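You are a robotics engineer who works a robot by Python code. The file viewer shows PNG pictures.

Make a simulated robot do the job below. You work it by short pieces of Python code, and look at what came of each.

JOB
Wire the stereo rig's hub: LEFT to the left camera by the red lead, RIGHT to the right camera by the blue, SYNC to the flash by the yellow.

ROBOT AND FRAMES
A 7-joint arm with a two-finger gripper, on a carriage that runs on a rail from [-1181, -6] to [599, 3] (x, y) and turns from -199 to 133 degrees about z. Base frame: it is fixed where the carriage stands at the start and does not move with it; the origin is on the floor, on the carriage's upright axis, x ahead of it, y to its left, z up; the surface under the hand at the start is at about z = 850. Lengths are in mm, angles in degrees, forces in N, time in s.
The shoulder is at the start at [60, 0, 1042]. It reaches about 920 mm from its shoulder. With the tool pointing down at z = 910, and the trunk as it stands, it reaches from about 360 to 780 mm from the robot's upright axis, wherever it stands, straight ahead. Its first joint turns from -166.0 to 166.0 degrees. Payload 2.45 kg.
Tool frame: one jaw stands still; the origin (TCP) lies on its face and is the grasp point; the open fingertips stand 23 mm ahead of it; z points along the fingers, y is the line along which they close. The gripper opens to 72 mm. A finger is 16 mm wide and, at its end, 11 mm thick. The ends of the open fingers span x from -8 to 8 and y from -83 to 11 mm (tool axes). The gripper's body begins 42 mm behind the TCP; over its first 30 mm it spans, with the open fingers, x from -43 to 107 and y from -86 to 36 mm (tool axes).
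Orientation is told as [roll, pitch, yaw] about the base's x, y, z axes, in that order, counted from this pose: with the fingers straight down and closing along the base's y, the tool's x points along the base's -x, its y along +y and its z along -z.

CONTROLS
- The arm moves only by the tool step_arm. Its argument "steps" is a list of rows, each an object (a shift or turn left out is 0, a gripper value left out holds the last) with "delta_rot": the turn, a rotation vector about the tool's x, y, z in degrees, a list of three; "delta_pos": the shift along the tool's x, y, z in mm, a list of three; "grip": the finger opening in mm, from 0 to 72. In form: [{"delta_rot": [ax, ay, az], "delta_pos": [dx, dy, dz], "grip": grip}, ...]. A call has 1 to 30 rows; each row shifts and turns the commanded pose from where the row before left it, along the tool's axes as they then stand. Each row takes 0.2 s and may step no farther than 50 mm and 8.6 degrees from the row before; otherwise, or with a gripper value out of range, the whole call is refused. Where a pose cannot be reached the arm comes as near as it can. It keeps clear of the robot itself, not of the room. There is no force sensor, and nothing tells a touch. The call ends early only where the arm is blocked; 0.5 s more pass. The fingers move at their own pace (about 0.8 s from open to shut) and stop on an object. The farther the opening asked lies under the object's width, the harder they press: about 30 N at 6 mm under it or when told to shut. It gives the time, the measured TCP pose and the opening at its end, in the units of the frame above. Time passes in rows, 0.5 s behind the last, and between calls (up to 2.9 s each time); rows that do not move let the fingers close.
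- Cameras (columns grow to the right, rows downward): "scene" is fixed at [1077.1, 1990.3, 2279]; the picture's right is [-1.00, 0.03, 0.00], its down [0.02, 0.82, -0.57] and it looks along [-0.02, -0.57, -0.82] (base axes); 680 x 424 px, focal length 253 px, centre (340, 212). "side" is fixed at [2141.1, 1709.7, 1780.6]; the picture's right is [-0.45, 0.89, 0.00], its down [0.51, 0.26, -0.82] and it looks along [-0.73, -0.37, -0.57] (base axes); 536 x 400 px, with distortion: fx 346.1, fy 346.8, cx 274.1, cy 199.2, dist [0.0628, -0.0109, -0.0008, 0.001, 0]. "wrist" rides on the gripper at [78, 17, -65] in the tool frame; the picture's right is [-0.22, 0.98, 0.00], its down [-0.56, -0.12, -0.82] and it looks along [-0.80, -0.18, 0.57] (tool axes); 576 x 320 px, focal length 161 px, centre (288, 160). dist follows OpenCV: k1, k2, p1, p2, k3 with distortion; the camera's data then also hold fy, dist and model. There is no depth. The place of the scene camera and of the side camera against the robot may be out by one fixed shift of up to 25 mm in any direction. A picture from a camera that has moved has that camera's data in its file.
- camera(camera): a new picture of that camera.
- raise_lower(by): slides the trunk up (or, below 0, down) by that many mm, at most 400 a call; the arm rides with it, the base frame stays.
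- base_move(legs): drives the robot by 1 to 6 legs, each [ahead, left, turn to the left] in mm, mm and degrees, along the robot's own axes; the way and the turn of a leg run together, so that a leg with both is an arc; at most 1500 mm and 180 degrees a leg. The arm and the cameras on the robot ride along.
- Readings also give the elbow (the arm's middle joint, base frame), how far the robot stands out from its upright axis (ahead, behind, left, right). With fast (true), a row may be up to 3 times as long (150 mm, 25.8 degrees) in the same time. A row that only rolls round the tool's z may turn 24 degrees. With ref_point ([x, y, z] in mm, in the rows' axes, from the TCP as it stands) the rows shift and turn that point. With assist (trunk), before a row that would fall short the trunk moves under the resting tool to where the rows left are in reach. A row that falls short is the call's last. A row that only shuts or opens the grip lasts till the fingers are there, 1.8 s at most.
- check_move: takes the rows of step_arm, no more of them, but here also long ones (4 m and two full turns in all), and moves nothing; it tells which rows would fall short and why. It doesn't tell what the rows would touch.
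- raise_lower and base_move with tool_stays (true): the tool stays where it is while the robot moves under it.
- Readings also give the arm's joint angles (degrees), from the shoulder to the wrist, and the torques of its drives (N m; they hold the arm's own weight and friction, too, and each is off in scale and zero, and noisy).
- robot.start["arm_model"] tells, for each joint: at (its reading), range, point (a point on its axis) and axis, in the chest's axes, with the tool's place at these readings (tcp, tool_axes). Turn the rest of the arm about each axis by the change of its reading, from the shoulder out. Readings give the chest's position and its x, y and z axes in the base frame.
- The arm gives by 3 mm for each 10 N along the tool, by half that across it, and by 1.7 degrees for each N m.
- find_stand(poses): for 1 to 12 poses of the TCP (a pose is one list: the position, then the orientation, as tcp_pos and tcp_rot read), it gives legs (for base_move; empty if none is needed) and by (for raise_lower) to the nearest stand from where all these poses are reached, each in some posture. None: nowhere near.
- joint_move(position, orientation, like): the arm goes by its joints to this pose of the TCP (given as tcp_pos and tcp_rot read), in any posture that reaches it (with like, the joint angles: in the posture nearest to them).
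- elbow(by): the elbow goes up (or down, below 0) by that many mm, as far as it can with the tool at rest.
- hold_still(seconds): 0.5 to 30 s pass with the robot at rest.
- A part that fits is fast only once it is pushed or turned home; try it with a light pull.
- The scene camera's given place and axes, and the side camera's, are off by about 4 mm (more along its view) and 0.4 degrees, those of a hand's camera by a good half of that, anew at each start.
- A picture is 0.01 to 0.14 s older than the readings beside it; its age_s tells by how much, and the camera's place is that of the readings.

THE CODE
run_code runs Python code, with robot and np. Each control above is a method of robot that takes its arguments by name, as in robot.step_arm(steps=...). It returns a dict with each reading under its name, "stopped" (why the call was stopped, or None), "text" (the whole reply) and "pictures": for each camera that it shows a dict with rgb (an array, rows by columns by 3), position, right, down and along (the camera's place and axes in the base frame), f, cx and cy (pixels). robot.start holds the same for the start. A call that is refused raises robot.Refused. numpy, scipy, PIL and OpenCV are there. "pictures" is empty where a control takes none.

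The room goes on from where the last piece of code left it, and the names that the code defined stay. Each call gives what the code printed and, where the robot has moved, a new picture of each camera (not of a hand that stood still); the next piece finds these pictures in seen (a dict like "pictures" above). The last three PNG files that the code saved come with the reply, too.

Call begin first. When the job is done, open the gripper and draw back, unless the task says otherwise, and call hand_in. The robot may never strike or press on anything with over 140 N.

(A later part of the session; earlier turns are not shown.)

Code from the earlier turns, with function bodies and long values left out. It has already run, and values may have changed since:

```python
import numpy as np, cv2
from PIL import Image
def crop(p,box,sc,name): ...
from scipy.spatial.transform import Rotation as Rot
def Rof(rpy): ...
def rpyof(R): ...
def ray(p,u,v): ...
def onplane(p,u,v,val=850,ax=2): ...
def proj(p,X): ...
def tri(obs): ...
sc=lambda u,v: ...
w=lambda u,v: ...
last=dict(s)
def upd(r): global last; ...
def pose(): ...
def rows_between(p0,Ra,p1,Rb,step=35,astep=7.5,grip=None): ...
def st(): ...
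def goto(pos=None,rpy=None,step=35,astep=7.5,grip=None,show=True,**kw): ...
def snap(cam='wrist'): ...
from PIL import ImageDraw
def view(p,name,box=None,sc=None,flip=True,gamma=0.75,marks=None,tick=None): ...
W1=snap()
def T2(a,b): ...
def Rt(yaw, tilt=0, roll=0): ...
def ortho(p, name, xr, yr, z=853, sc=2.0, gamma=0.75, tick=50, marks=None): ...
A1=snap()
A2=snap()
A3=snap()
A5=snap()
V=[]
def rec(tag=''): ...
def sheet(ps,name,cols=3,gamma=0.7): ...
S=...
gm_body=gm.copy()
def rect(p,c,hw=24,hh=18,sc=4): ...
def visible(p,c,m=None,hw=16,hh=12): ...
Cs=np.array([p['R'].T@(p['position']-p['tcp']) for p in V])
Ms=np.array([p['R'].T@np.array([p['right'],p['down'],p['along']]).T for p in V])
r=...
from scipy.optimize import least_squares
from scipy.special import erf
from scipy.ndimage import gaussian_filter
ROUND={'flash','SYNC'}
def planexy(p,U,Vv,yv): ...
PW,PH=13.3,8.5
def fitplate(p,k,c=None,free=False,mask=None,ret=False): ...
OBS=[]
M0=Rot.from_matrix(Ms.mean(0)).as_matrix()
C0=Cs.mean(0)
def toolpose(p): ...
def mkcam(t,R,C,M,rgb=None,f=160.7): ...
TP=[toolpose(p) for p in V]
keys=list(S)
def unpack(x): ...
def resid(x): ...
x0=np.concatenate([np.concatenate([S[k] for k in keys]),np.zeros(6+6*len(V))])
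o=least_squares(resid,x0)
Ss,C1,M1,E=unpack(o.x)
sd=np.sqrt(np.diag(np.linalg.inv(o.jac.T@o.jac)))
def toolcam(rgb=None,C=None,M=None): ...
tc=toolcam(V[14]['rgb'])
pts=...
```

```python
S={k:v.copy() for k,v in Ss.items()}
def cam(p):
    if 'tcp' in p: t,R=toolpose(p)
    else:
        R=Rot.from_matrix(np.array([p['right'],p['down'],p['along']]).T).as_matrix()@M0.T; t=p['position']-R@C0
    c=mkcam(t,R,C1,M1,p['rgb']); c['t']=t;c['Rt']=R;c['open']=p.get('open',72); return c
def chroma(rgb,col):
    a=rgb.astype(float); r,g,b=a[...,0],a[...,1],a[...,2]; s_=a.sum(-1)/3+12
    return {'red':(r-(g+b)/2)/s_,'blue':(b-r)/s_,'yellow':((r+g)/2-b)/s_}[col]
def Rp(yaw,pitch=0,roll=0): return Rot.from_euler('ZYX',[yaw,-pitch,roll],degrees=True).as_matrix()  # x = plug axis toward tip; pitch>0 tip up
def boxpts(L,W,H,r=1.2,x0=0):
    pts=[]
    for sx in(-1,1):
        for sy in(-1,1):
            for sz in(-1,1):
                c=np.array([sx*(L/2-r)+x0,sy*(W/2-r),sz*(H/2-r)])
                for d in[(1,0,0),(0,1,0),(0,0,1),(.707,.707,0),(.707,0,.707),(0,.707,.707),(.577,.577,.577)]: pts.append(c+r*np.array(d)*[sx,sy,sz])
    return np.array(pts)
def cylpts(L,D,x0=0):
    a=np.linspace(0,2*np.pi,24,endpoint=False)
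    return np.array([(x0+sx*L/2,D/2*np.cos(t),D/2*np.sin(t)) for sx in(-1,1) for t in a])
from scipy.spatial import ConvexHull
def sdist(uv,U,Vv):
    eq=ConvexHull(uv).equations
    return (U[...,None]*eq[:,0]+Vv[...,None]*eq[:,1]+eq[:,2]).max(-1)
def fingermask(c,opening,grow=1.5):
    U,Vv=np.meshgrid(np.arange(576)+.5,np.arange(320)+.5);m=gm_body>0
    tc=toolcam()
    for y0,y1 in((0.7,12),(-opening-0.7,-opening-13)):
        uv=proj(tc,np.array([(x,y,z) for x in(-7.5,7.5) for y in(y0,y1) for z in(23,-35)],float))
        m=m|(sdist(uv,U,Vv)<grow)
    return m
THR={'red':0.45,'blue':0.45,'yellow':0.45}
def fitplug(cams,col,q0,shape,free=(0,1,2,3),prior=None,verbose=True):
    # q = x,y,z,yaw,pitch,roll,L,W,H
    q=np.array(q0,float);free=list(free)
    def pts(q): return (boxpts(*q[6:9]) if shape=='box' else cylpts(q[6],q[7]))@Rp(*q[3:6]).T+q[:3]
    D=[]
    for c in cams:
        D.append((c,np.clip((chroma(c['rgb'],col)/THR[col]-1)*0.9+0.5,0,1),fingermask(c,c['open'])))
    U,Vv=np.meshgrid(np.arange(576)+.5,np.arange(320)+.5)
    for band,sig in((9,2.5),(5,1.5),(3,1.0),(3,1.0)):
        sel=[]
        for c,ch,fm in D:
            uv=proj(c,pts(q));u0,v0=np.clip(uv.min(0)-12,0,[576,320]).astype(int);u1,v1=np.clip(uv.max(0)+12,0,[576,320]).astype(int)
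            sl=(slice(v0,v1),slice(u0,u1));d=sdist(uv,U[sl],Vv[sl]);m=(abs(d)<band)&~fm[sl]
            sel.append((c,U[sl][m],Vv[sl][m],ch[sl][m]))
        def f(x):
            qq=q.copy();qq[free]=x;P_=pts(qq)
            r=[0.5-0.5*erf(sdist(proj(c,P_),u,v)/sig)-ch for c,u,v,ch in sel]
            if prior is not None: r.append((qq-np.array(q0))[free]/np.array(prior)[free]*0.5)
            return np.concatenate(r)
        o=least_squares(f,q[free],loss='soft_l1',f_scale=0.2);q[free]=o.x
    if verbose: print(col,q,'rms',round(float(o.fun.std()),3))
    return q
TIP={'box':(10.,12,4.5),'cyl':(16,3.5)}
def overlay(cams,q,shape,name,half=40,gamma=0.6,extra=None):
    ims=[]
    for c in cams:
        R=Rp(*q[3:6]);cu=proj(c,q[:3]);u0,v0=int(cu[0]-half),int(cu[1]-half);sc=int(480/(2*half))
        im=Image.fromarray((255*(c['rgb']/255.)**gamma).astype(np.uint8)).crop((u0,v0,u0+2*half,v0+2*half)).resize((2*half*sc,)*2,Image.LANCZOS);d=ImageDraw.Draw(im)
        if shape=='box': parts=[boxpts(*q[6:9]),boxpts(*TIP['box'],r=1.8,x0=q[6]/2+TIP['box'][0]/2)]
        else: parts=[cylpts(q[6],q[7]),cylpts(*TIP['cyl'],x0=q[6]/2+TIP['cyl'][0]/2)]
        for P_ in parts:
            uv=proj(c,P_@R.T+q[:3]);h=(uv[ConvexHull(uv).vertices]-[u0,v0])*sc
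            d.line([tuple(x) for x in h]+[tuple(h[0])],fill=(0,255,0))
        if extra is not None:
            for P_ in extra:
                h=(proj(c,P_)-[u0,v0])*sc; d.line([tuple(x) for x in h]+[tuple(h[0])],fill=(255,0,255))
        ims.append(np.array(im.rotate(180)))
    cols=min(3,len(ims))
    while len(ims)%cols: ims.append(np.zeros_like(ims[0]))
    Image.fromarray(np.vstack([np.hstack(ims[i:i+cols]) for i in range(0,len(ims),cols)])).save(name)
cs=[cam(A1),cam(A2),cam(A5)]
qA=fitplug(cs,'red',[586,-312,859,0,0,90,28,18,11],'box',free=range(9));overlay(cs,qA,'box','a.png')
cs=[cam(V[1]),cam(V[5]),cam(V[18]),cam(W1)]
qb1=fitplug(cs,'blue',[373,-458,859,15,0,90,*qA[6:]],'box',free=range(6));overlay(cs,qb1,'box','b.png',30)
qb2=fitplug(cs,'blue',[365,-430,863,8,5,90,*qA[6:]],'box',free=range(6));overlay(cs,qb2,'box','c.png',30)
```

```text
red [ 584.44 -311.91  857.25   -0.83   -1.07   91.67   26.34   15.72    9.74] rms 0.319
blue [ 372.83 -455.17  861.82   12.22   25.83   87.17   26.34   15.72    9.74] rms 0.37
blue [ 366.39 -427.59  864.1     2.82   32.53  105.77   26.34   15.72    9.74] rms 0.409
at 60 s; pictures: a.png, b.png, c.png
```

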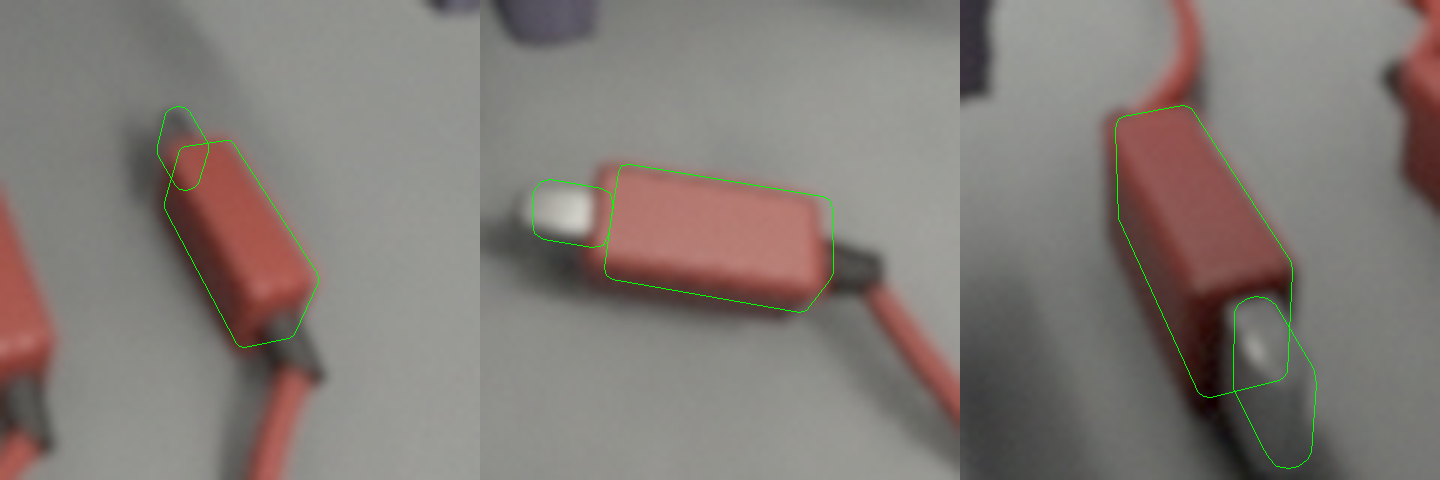

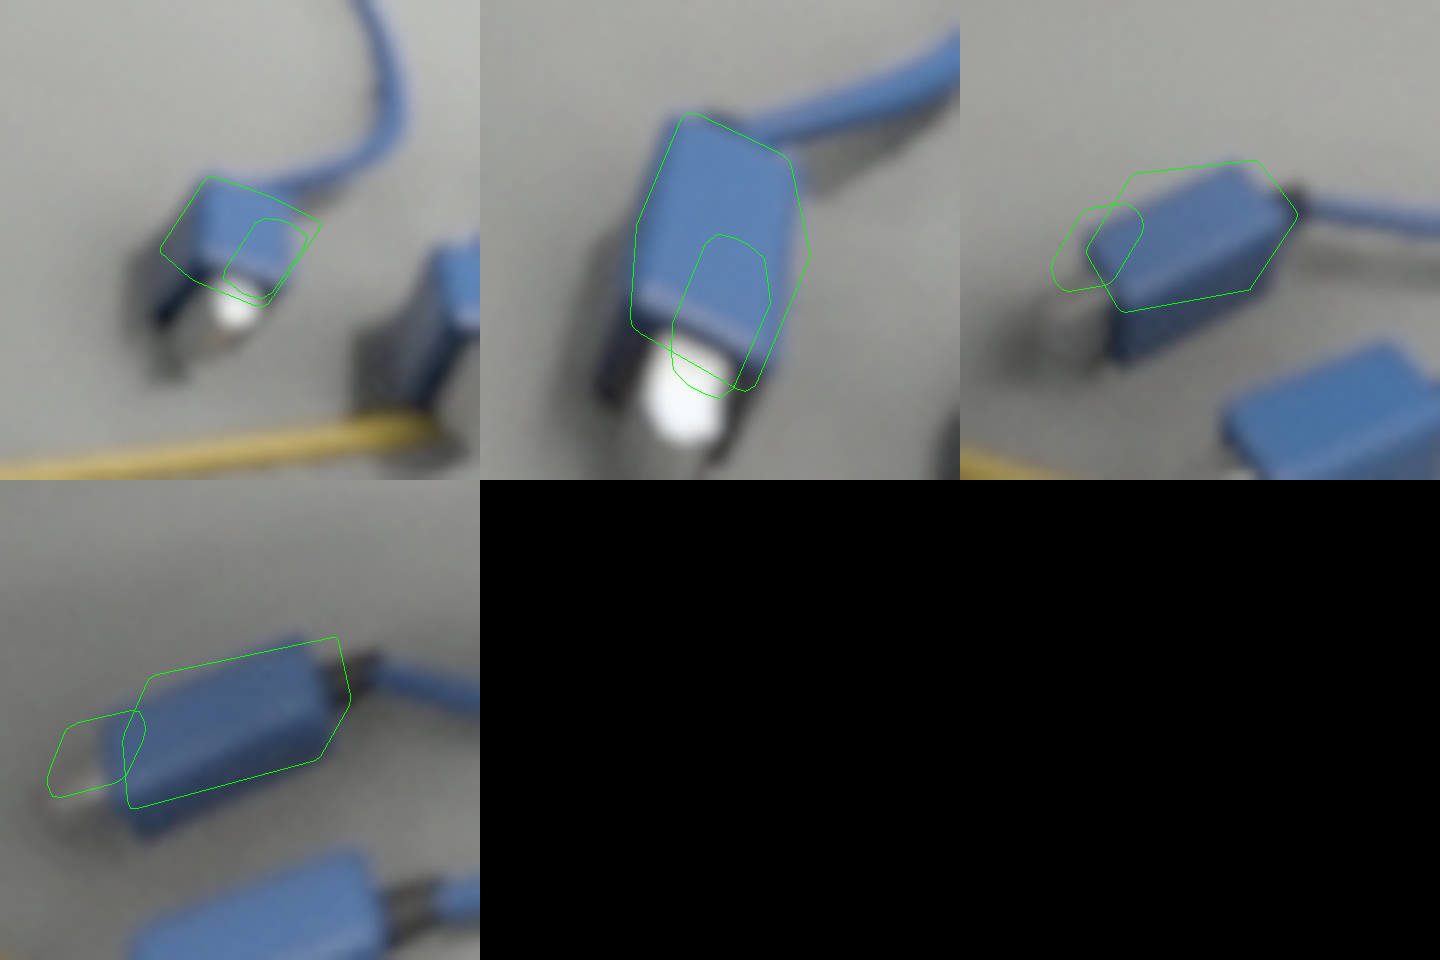

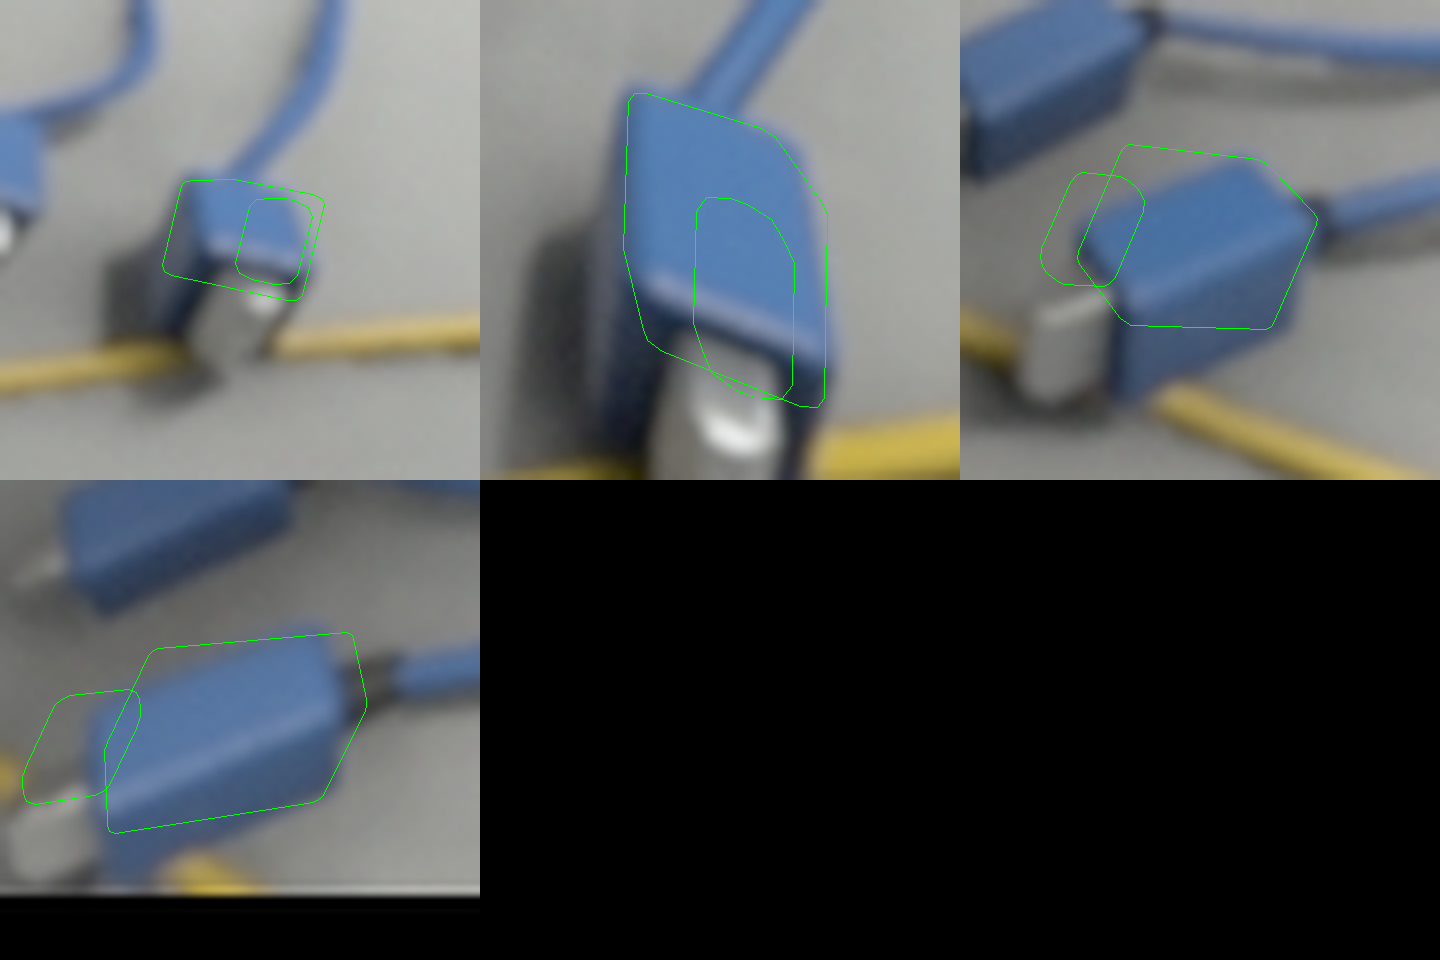

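```python
THR={'red':0.28,'blue':0.22,'yellow':0.35}
def parts(q,shape):
    if shape=='box': return [boxpts(*q[6:9]),boxpts(*TIP['box'],r=1.8,x0=q[6]/2+TIP['box'][0]/2),cylpts(9,7,x0=-q[6]/2-4.5)]
    return [cylpts(q[6],q[7]),cylpts(*TIP['cyl'],x0=q[6]/2+TIP['cyl'][0]/2),cylpts(9,7,x0=-q[6]/2-4.5)]
def fitplug(cams,col,q0,shape,free=(0,1,2,3),prior=None,verbose=True,sched=((9,2.5),(5,1.5),(3,1.0),(3,1.0))):
    q=np.array(q0,float);free=list(free)
    def pts(q,i=0): return parts(q,shape)[i]@Rp(*q[3:6]).T+q[:3]
    D=[(c,np.clip((chroma(c['rgb'],col)/THR[col]-1)*0.7+0.5,0,1),fingermask(c,c['open'])) for c in cams]
    U,Vv=np.meshgrid(np.arange(576)+.5,np.arange(320)+.5)
    for band,sig in sched:
        sel=[]
        for c,ch,fm in D:
            uv=proj(c,pts(q));u0,v0=np.clip(uv.min(0)-12,0,[576,320]).astype(int);u1,v1=np.clip(uv.max(0)+12,0,[576,320]).astype(int)
            sl=(slice(v0,v1),slice(u0,u1));d=sdist(uv,U[sl],Vv[sl]);m=(abs(d)<band)&~fm[sl]
            ax=(c['position']-q[:3])@Rp(*q[3:6])[:,0]
            if ax>q[6]/2-5: m&=sdist(proj(c,pts(q,1)),U[sl],Vv[sl])>1
            if ax<-q[6]/2+5: m&=sdist(proj(c,pts(q,2)),U[sl],Vv[sl])>1
            sel.append((c,U[sl][m],Vv[sl][m],ch[sl][m]))
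        def f(x):
            qq=q.copy();qq[free]=x;P_=pts(qq)
            r=[0.5-0.5*erf(sdist(proj(c,P_),u,v)/sig)-ch for c,u,v,ch in sel]
            if prior is not None: r.append((qq-np.array(q0))[free]/np.array(prior)[free]*0.5)
            return np.concatenate(r)
        o=least_squares(f,q[free],loss='soft_l1',f_scale=0.2);q[free]=o.x
    if verbose: print(col,q,'rms',round(float(o.fun.std()),3))
    return q
cs=[cam(A1),cam(A2),cam(A5)]
qA=fitplug(cs,'red',[586,-312,859,0,0,90,28,18,11],'box',free=range(9));overlay(cs,qA,'box','a.png')
qB=fitplug(cs+[cam(A3)],'red',[586,-271,859,0,0,90,28,18,11],'box',free=range(9))
cs=[cam(V[1]),cam(V[5]),cam(V[18])]
qb1=fitplug(cs,'blue',[373,-458,859,15,0,90,28,18,11],'box',free=range(6));overlay(cs,qb1,'box','b.png',30)
qb2=fitplug(cs,'blue',[365,-430,863,8,5,90,28,18,11],'box',free=range(6));overlay(cs,qb2,'box','c.png',30)
```

```text
red [ 585.21 -312.04  856.11   -0.35   -3.18   90.89   28.99   18.26   10.58] rms 0.232
red [ 584.69 -271.43  856.8     0.6   -10.09   88.63   28.45   18.     11.23] rms 0.288
blue [ 371.91 -455.31  857.59   11.14    0.74   87.29   28.     18.     11.  ] rms 0.294
blue [ 366.35 -426.86  859.75    6.93    9.63   98.17   28.     18.     11.  ] rms 0.283
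at 60 s; pictures: a.png, b.png, c.png
```

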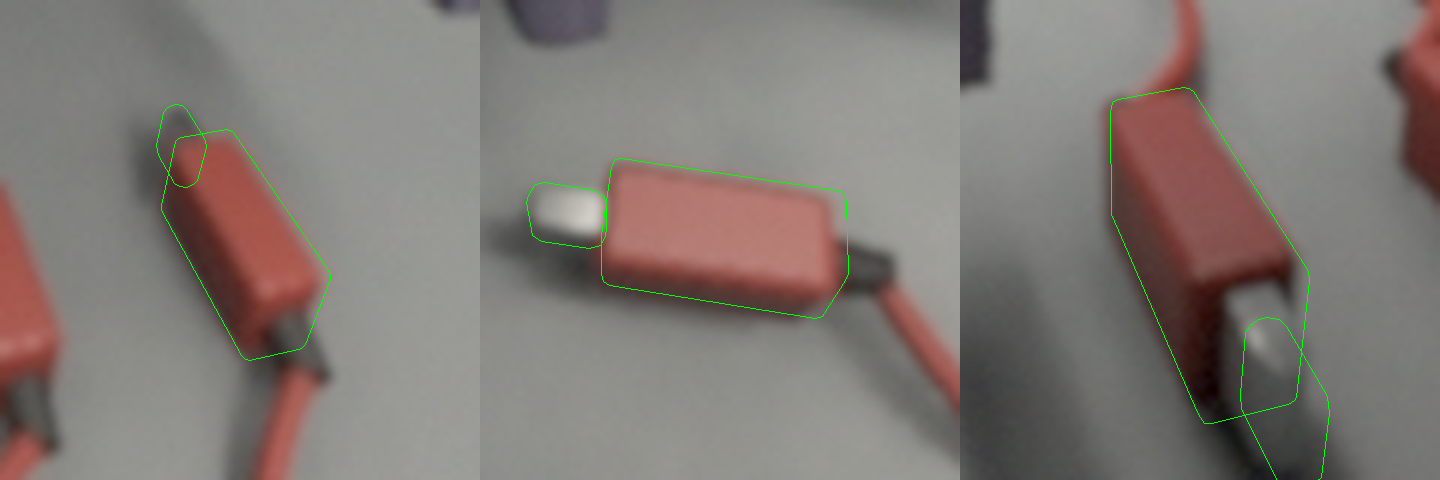

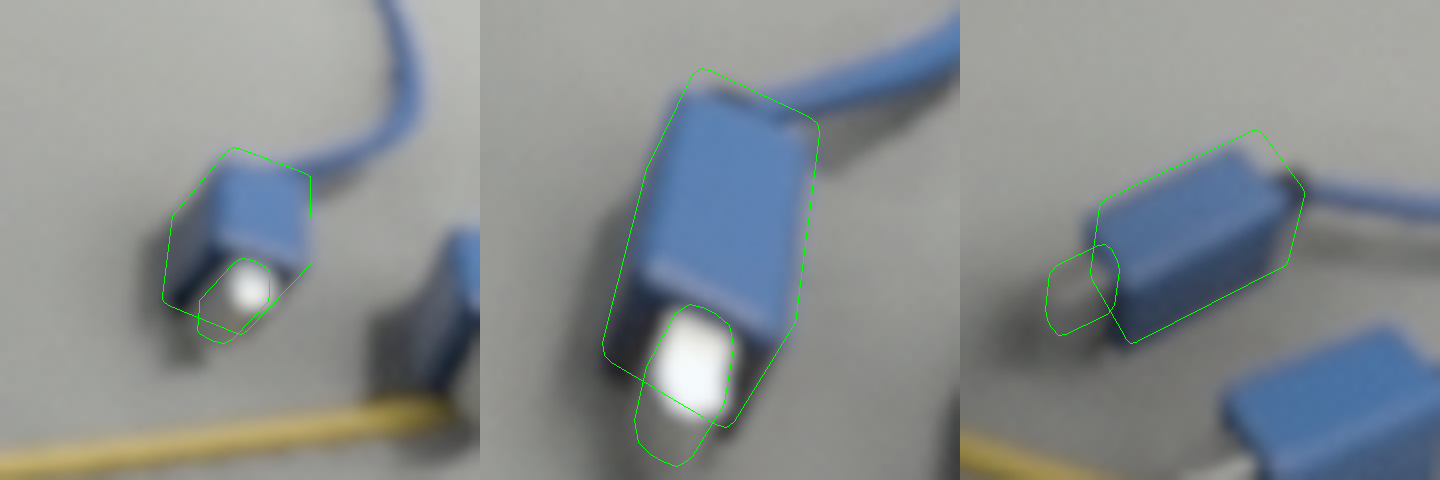

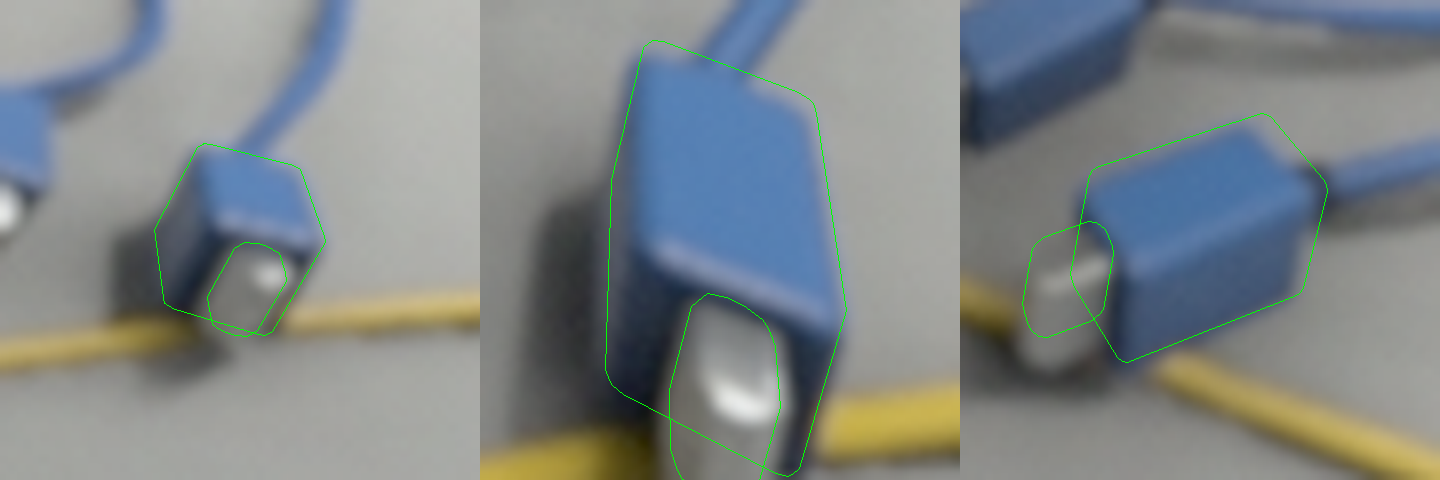

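```python
CMD=list(pose())
def mv(pos=None,R=None,step=30,astep=7,grip=None,show=True,free=True,wait=0):
    global CMD
    p1=CMD[0].copy() if pos is None else np.array(pos,float); R1=CMD[1] if R is None else R
    rows=rows_between(CMD[0],CMD[1],p1,R1,step,astep,grip)+[{'delta_pos':[0,0,0]}]*wait
    for i in range(0,len(rows),30):
        r=upd(robot.step_arm(steps=rows[i:i+30]))
        if r.get('stopped'):
            print(r['text']);CMD=list(pose());raise RuntimeError('stopped')
    pm,Rm=pose();e=pm-p1;er=np.degrees(Rot.from_matrix(Rm@R1.T).as_rotvec())
    CMD=[p1,R1]
    if free:
        CMD=[p1+0.2*e,Rot.from_rotvec(np.radians(er)*0.2).as_matrix()@R1]
    if show: print('pos',pm,'err',e,'rerr',er,'open',last['opening'],'tau',last['joint torques'])
    return r
def path(wps,step=30,astep=7,grip=None):
    global CMD
    rows=[];p0,Ra=CMD
    for p1,R1 in wps:
        p1=np.array(p1,float);R1=Ra if R1 is None else R1
        rows+=rows_between(p0,Ra,p1,R1,step,astep,grip);p0,Ra=p1,R1
    for i in range(0,len(rows),30):
        r=upd(robot.step_arm(steps=rows[i:i+30]))
        if r.get('stopped'):
            print(r['text']);CMD=list(pose());raise RuntimeError('stopped')
    CMD=[p0,Ra];pm,Rm=pose();print('pos',pm,'err',pm-p0,'rerr',np.degrees(Rot.from_matrix(Rm@Ra.T).as_rotvec()),'open',last['opening'],'q',last['joint angles'])
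def grip(g,n=1):
    r=upd(robot.step_arm(steps=[{'grip':g}]+[{'delta_pos':[0,0,0]}]*n));print('opening',r['opening'],r['tcp_pos']);return r
def look(): return cam(rec())
PL,PWd,PT=26.5,16.5,10.
def tcp_for(center,R,gap,half,ztip_above_center,back=0):
    # TCP so that the fixed face is gap from the plug's side and the fingertip centre is at the given height over the plug's centre
    fwd=np.cross([0,0,1],R[:,1]);fwd=-fwd/np.linalg.norm(fwd)
    tip=np.array(center,float)+R[:,1]*(half+gap)+[0,0,ztip_above_center]-fwd*back
    return tip-23*R[:,2]
R=Rt(11);print(-np.cross([0,0,1],R[:,1]))
pg=tcp_for(qb1[:3],R,2,5,1)
path([([400,-450,960],Rt(-40)),(pg+[0,0,40],R)],grip=24)
B1=look()
mv(pg+[0,0,16]);B2=look()
q=fitplug([B1,B2,cam(V[18])],'blue',[372,-455.3,857.6,11,0,90,PL,PWd,PT],'box');overlay([B1,B2,cam(V[18])],q,'box','a.png')
view(B2,'b.png');
```

```text
[ 0.98  0.19 -0.  ]
pos [ 374.2 -446.9  924. ] err [3.63 1.54 2.41] rerr [-0.39 -0.07 -0.4 ] open 24.1 q [81.6, 32.5, -7.7, 117.1, -0.8, 35.4, -115.1]
pos [ 373.  -446.8  899.2] err [2.43 1.64 1.61] rerr [-0.2  -0.04 -0.4 ] open 24.1 tau [0.59, -23.44, -0.51, -7.86, 0.25, 0.04, 0.0]
blue [ 373.28 -454.    859.53   13.81    0.     90.     26.5    16.5    10.  ] rms 0.218
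b.png box [0, 0, 576, 320] sc 2.431 size (1400, 777)
at 65 s; pictures: scene, wrist, side, a.png, b.png
```

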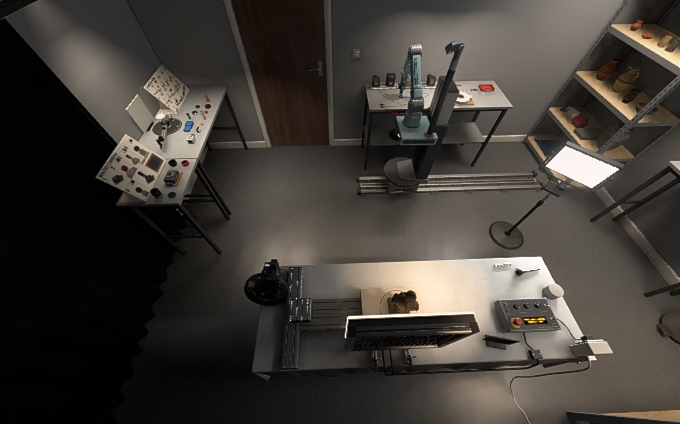

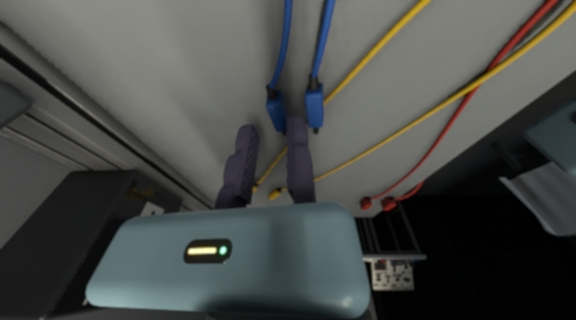

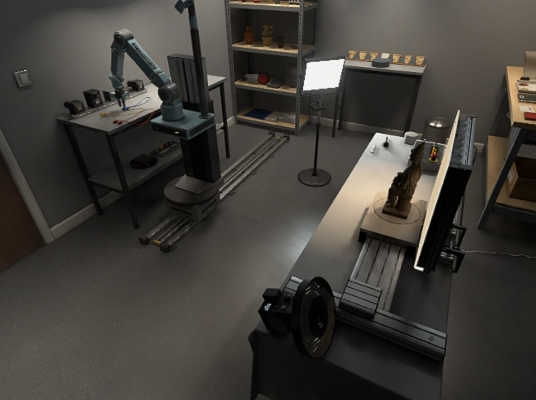

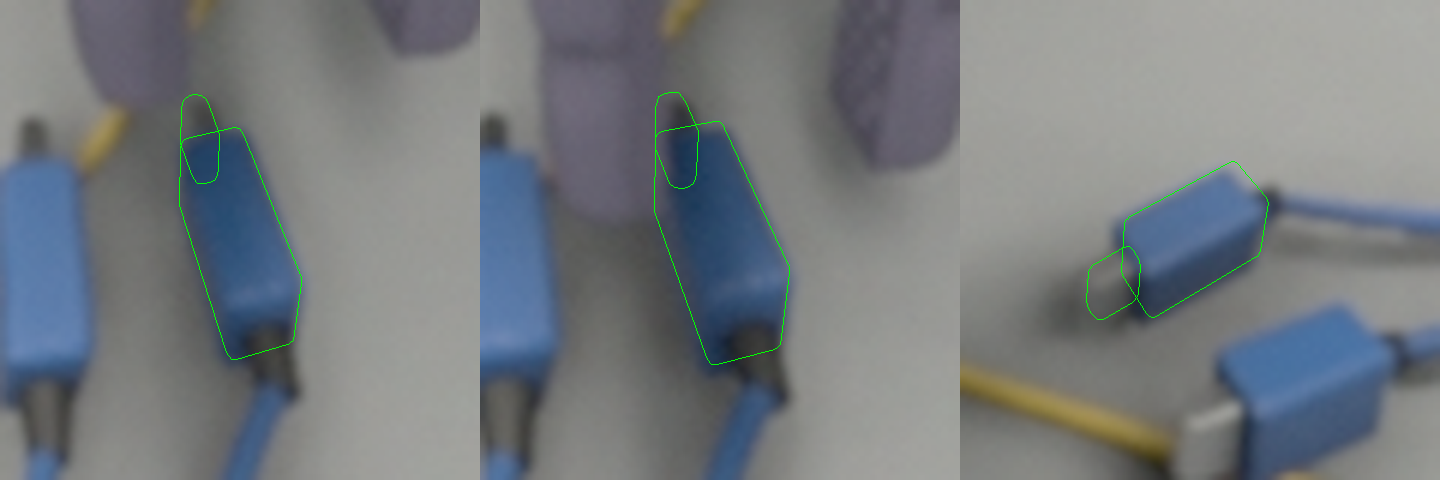

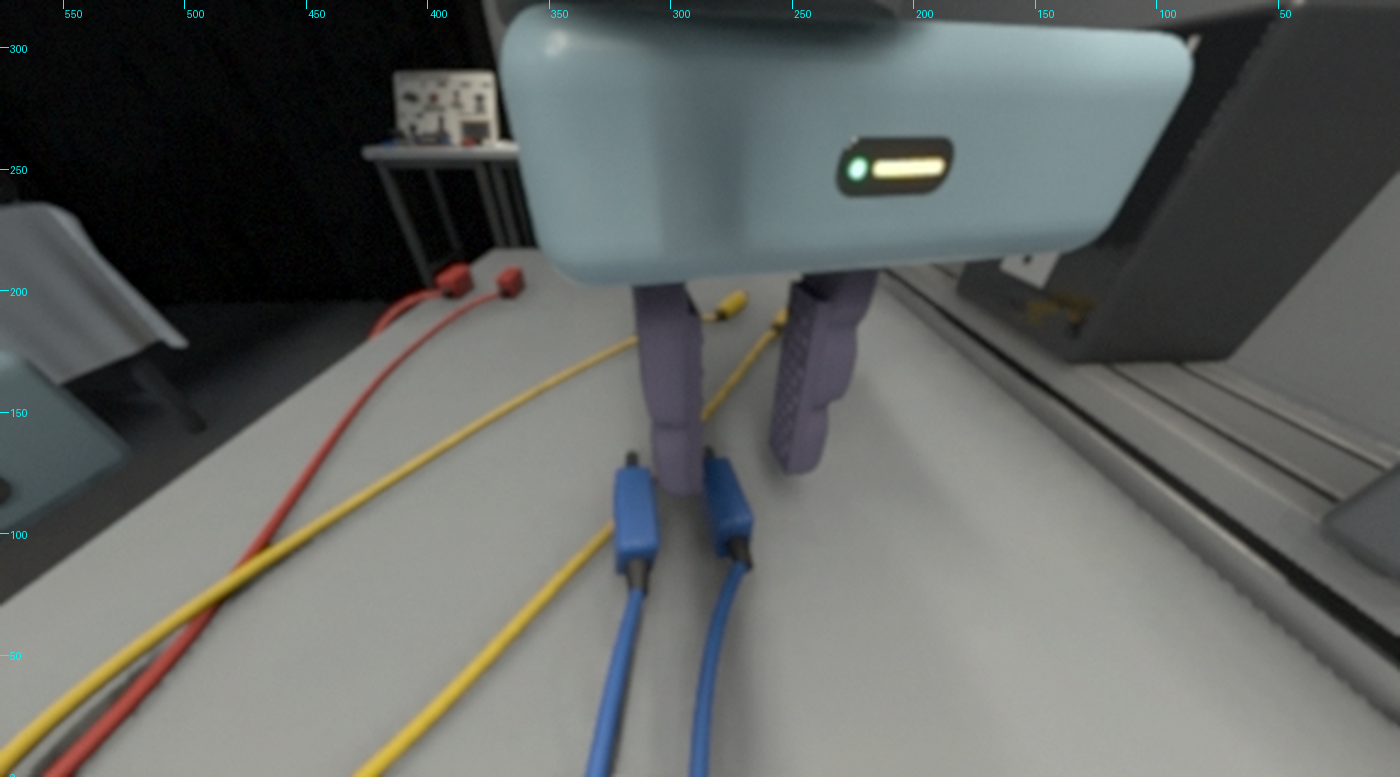

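```python
CMD=[CMD[0]+np.array([2.2,1.3,1.4]),CMD[1]]
R=Rt(13.5);pg=tcp_for([373.3,-454.2,858.5],R,1.5,5,0.5)
mv(pg+[0,0,12],R);mv(pg,R,step=8)
B3=look()
grip(0,2)
B4=look()
mv(pg+[0,0,30],step=10)
B5=look()
def strip(ps,name,box=(230,80,340,190),gamma=0.6,sc=None):
    ims=[]
    if sc is None: sc=min(8,1500/len(ps)/(box[2]-box[0]))
    for p in ps:
        im=Image.fromarray((255*(p['rgb']/255.)**gamma).astype(np.uint8)).crop(box);ims.append(np.array(im.resize((int(im.width*sc),int(im.height*sc)),Image.LANCZOS).rotate(180)))
    Image.fromarray(np.hstack(ims)).save(name)
strip([B3,B4,B5],'a.png')
```

```text
pos [ 371.4 -447.8  893.2] err [-0.38  0.08 -0.8 ] rerr [-0.07 -0.12 -0.1 ] open 24.1 tau [0.39, -23.47, -0.42, -8.22, 0.14, 0.12, -0.12]
pos [ 372.2 -447.9  880.9] err [ 0.42 -0.02 -1.1 ] rerr [-0.07 -0.12 -0.1 ] open 24.1 tau [0.33, -23.97, -0.77, -7.16, 0.11, 0.06, 0.02]
opening 10.8 [372.2, -448.0, 880.9]
pos [ 371.  -448.1  912. ] err [-0.78 -0.22  0.  ] rerr [-0.16 -0.12 -0.08] open 10.8 tau [0.02, -23.33, -0.72, -8.02, 0.12, 0.06, -0.08]
at 69 s; pictures: scene, wrist, side, a.png
```

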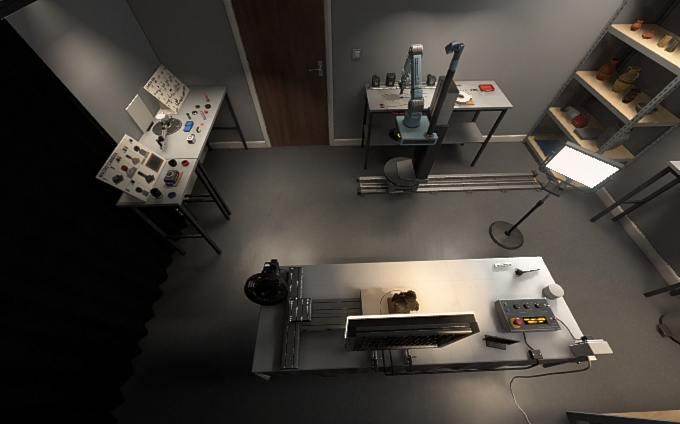

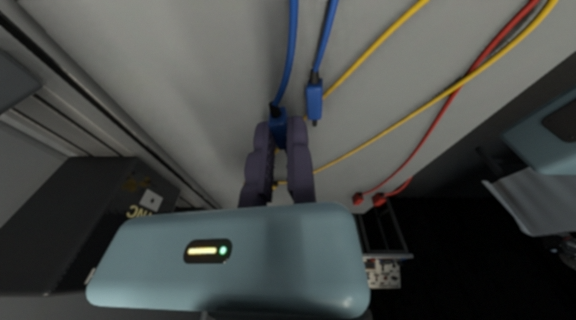

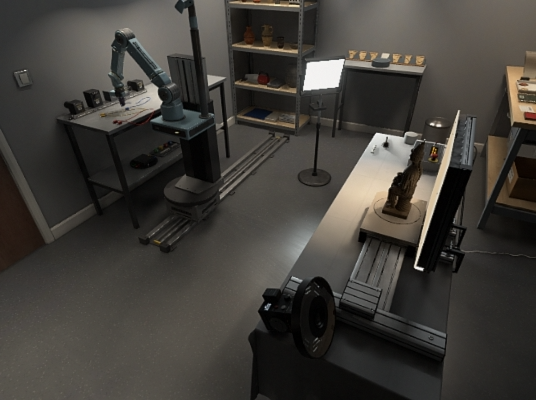

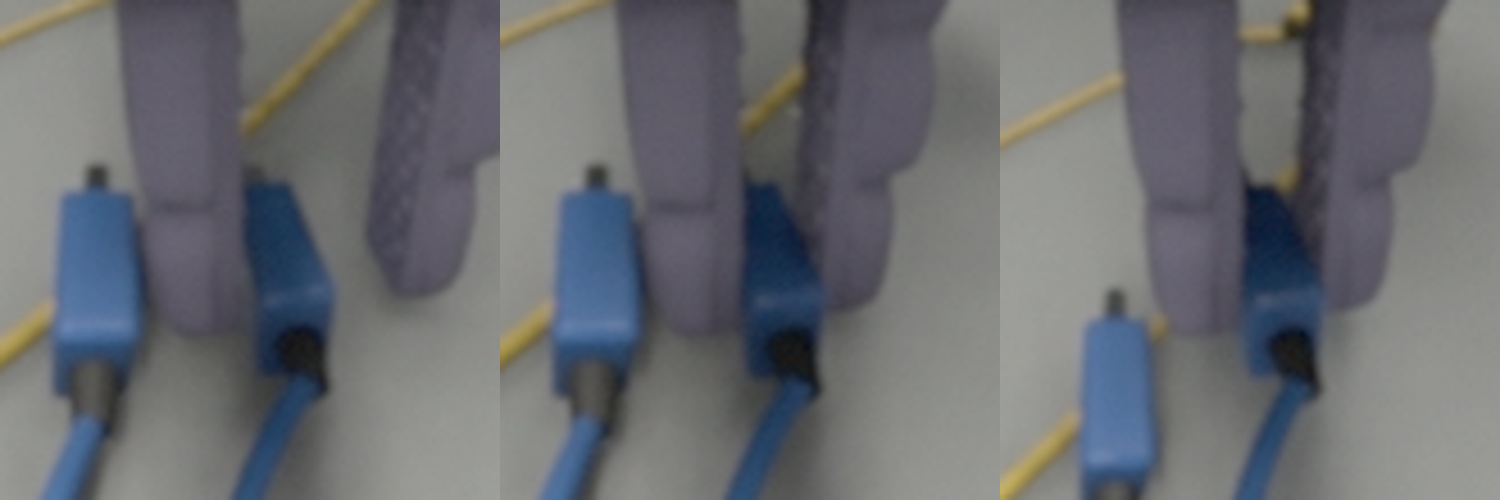

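```python
path([([330,-455,980],Rt(0)),([200,-450,1060],Rt(-50)),([60,-430,1050],Rt(-90))],step=25)
sd_=snap('side');sn=snap('scene')
view(sd_,'a.png',(55,50,205,150),flip=False);view(sn,'b.png',(360,55,480,125),flip=False);view(snap(),'c.png');
```

```text
pos [  57.9 -428.3 1049.3] err [-2.1  1.7 -0.7] rerr [ 0.1 -0.2 -0.2] open 10.8 q [99.2, 33.9, -37.9, 94.2, 3.8, 70.7, -73.8]
a.png box [55, 50, 205, 150] sc 9.333 size (1400, 933)
b.png box [360, 55, 480, 125] sc 11.667 size (1400, 816)
c.png box [0, 0, 576, 320] sc 2.431 size (1400, 777)
at 73 s; pictures: scene, wrist, side, a.png, b.png, c.png
```

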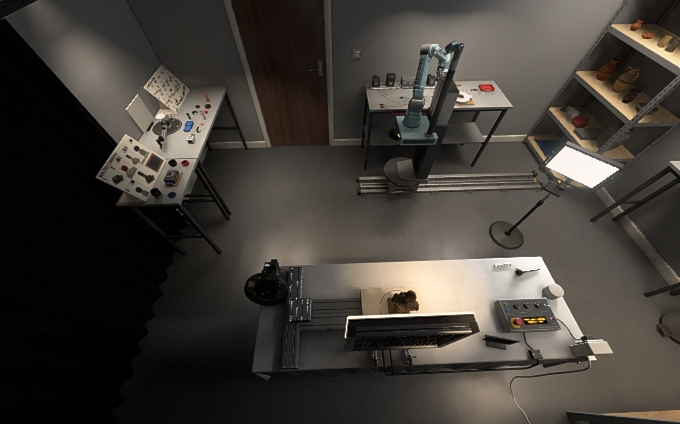

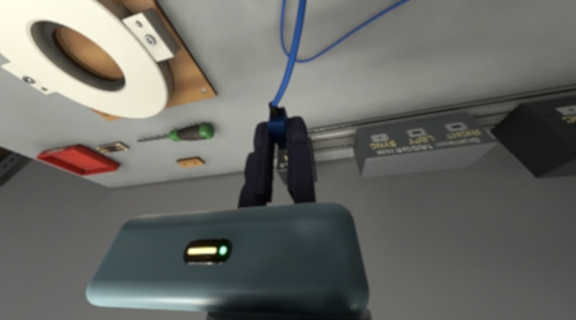

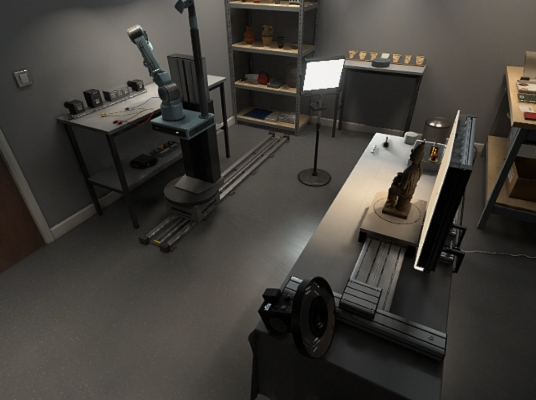

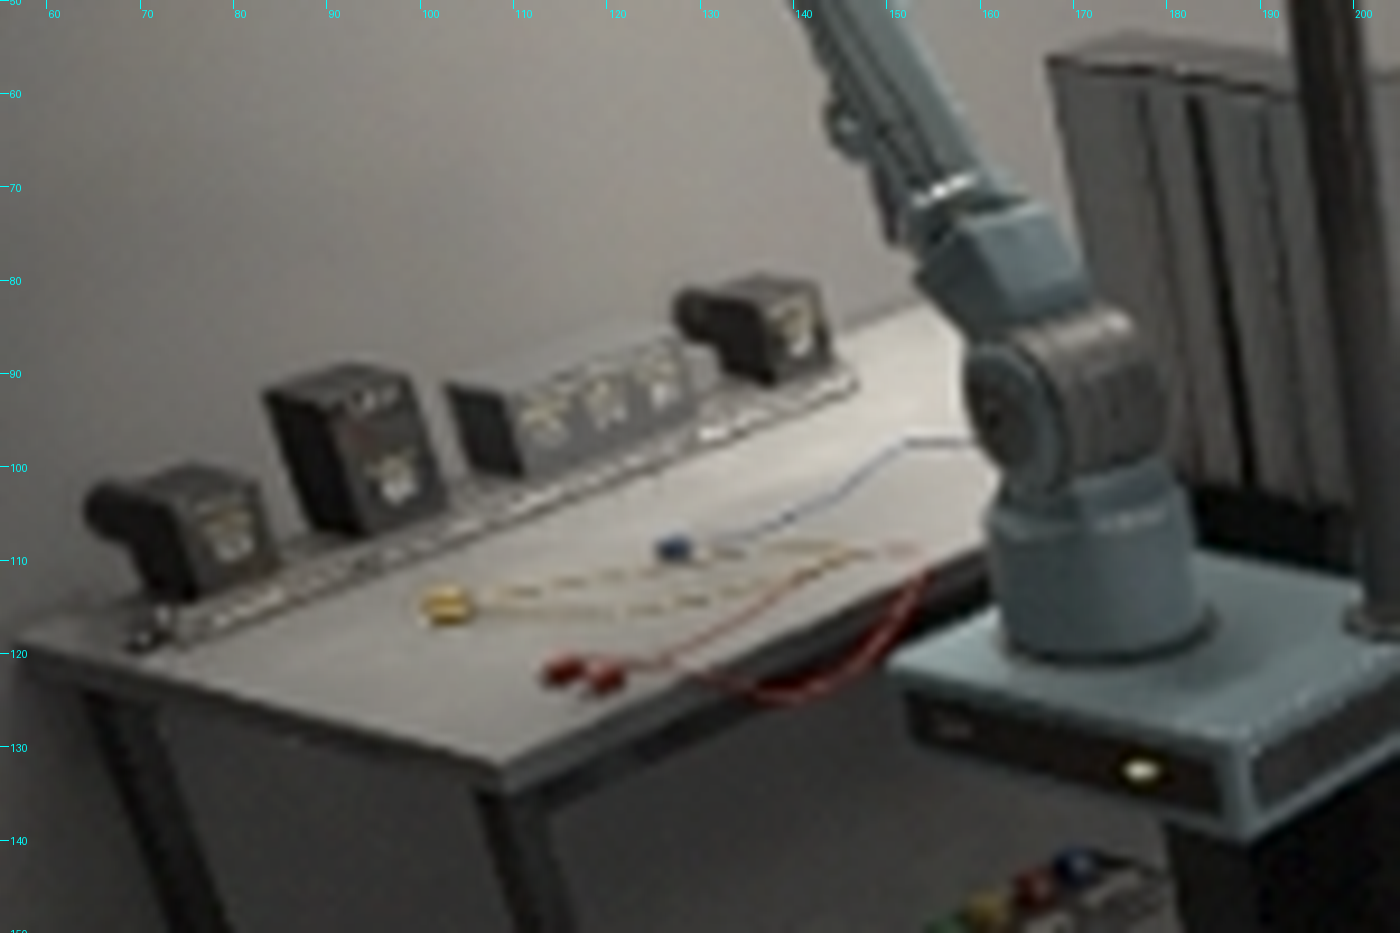

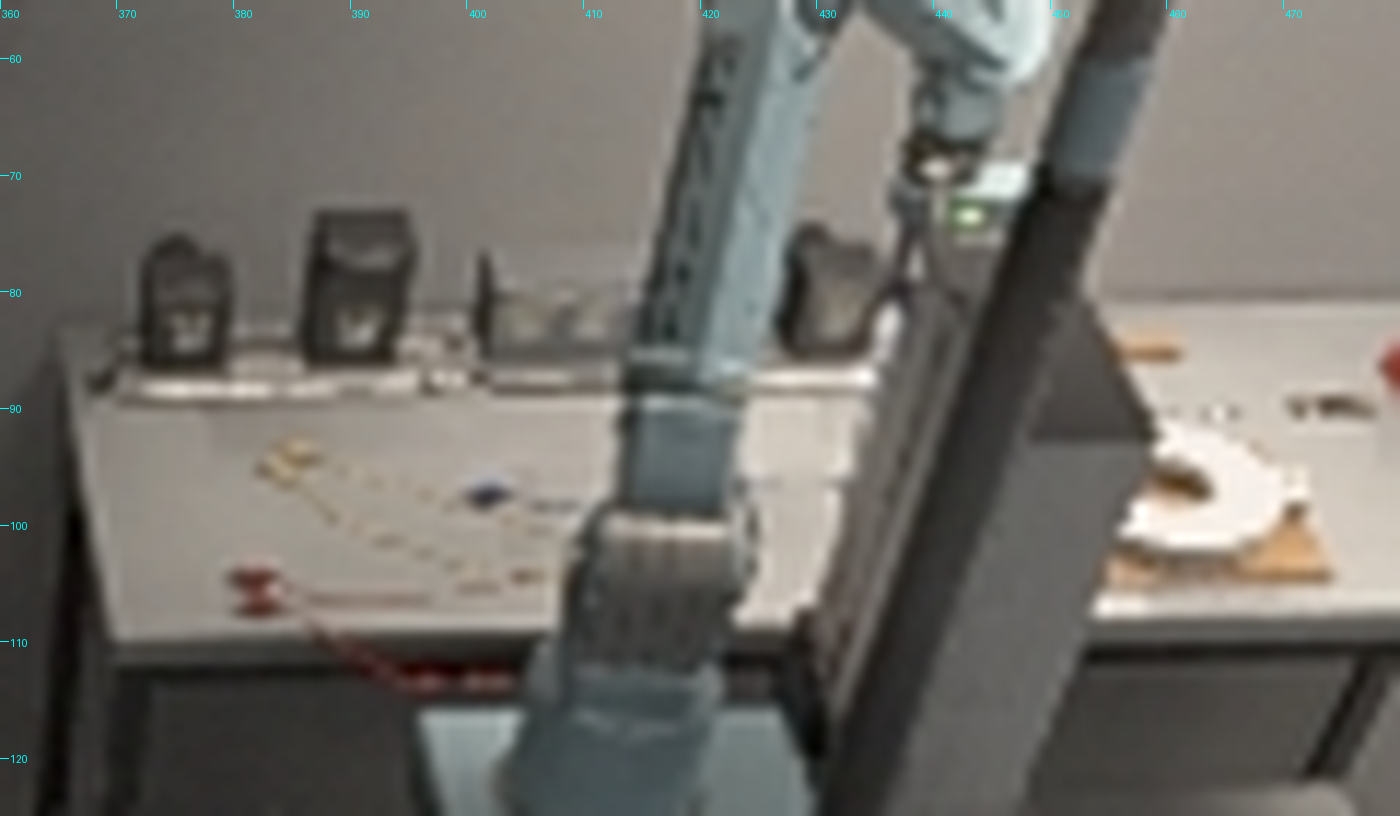

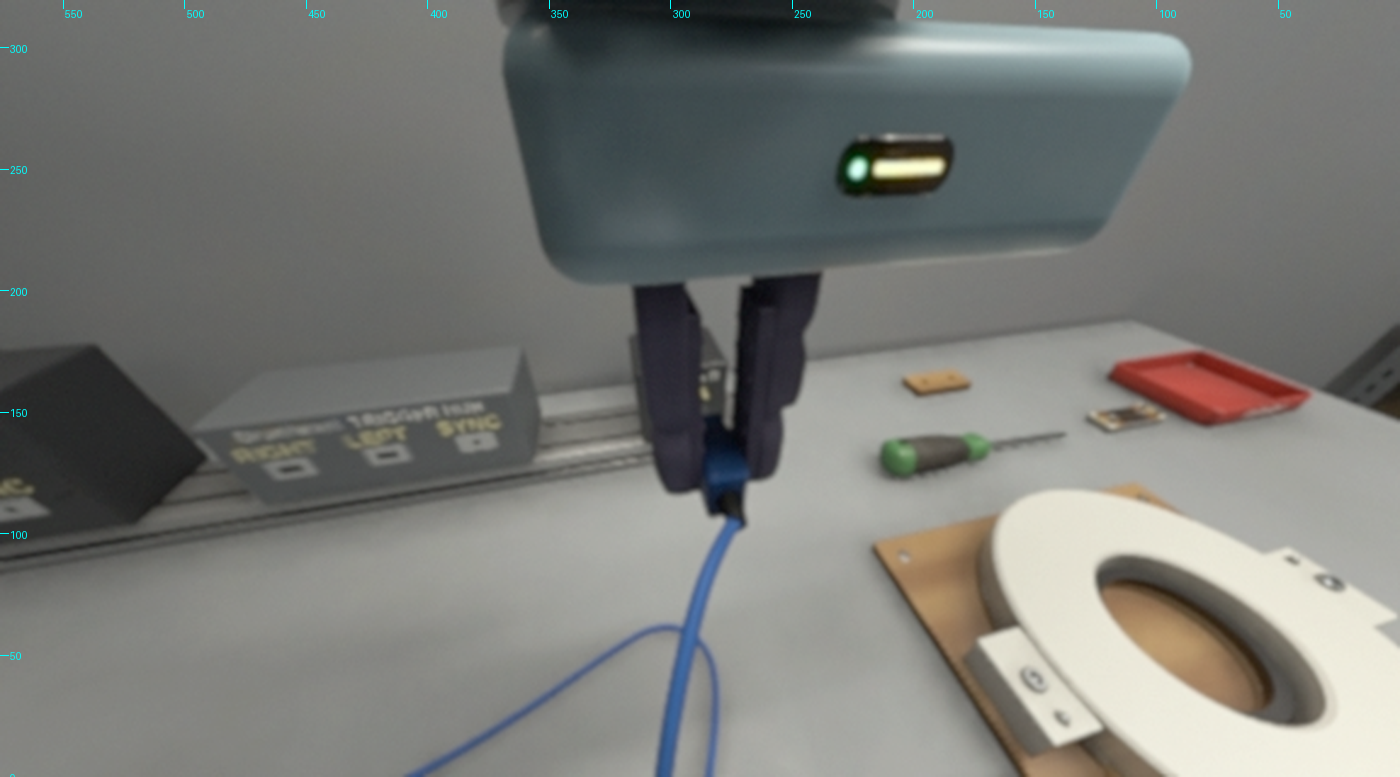

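```python
Rr=Rt(-90,0,43)
print(Rr)
path([([20,-480,960],Rt(-90)),([25,-505,900],Rr)],step=20)
B6=look()
mv([25,-505,880],step=8);B7=look()
view(B7,'a.png');view(snap('side'),'b.png',(55,50,205,150),flip=False);
```

```text
[[-0.    0.73 -0.68]
 [ 1.    0.   -0.  ]
 [ 0.   -0.68 -0.73]]
pos [  23.6 -504.5  900.3] err [-1.4  0.5  0.3] rerr [-0.1 -0.2 -0.1] open 10.8 q [78.1, 65.1, -57.2, 96.4, 18.3, 24.6, -42.9]
pos [  24.  -504.   879.9] err [-1.   1.  -0.1] rerr [-0.   0.1  0.1] open 10.8 tau [0.5, -26.57, -8.91, -6.67, -0.07, -0.31, -0.06]
a.png box [0, 0, 576, 320] sc 2.431 size (1400, 777)
b.png box [55, 50, 205, 150] sc 9.333 size (1400, 933)
at 77 s; pictures: scene, wrist, side, a.png, b.png
```

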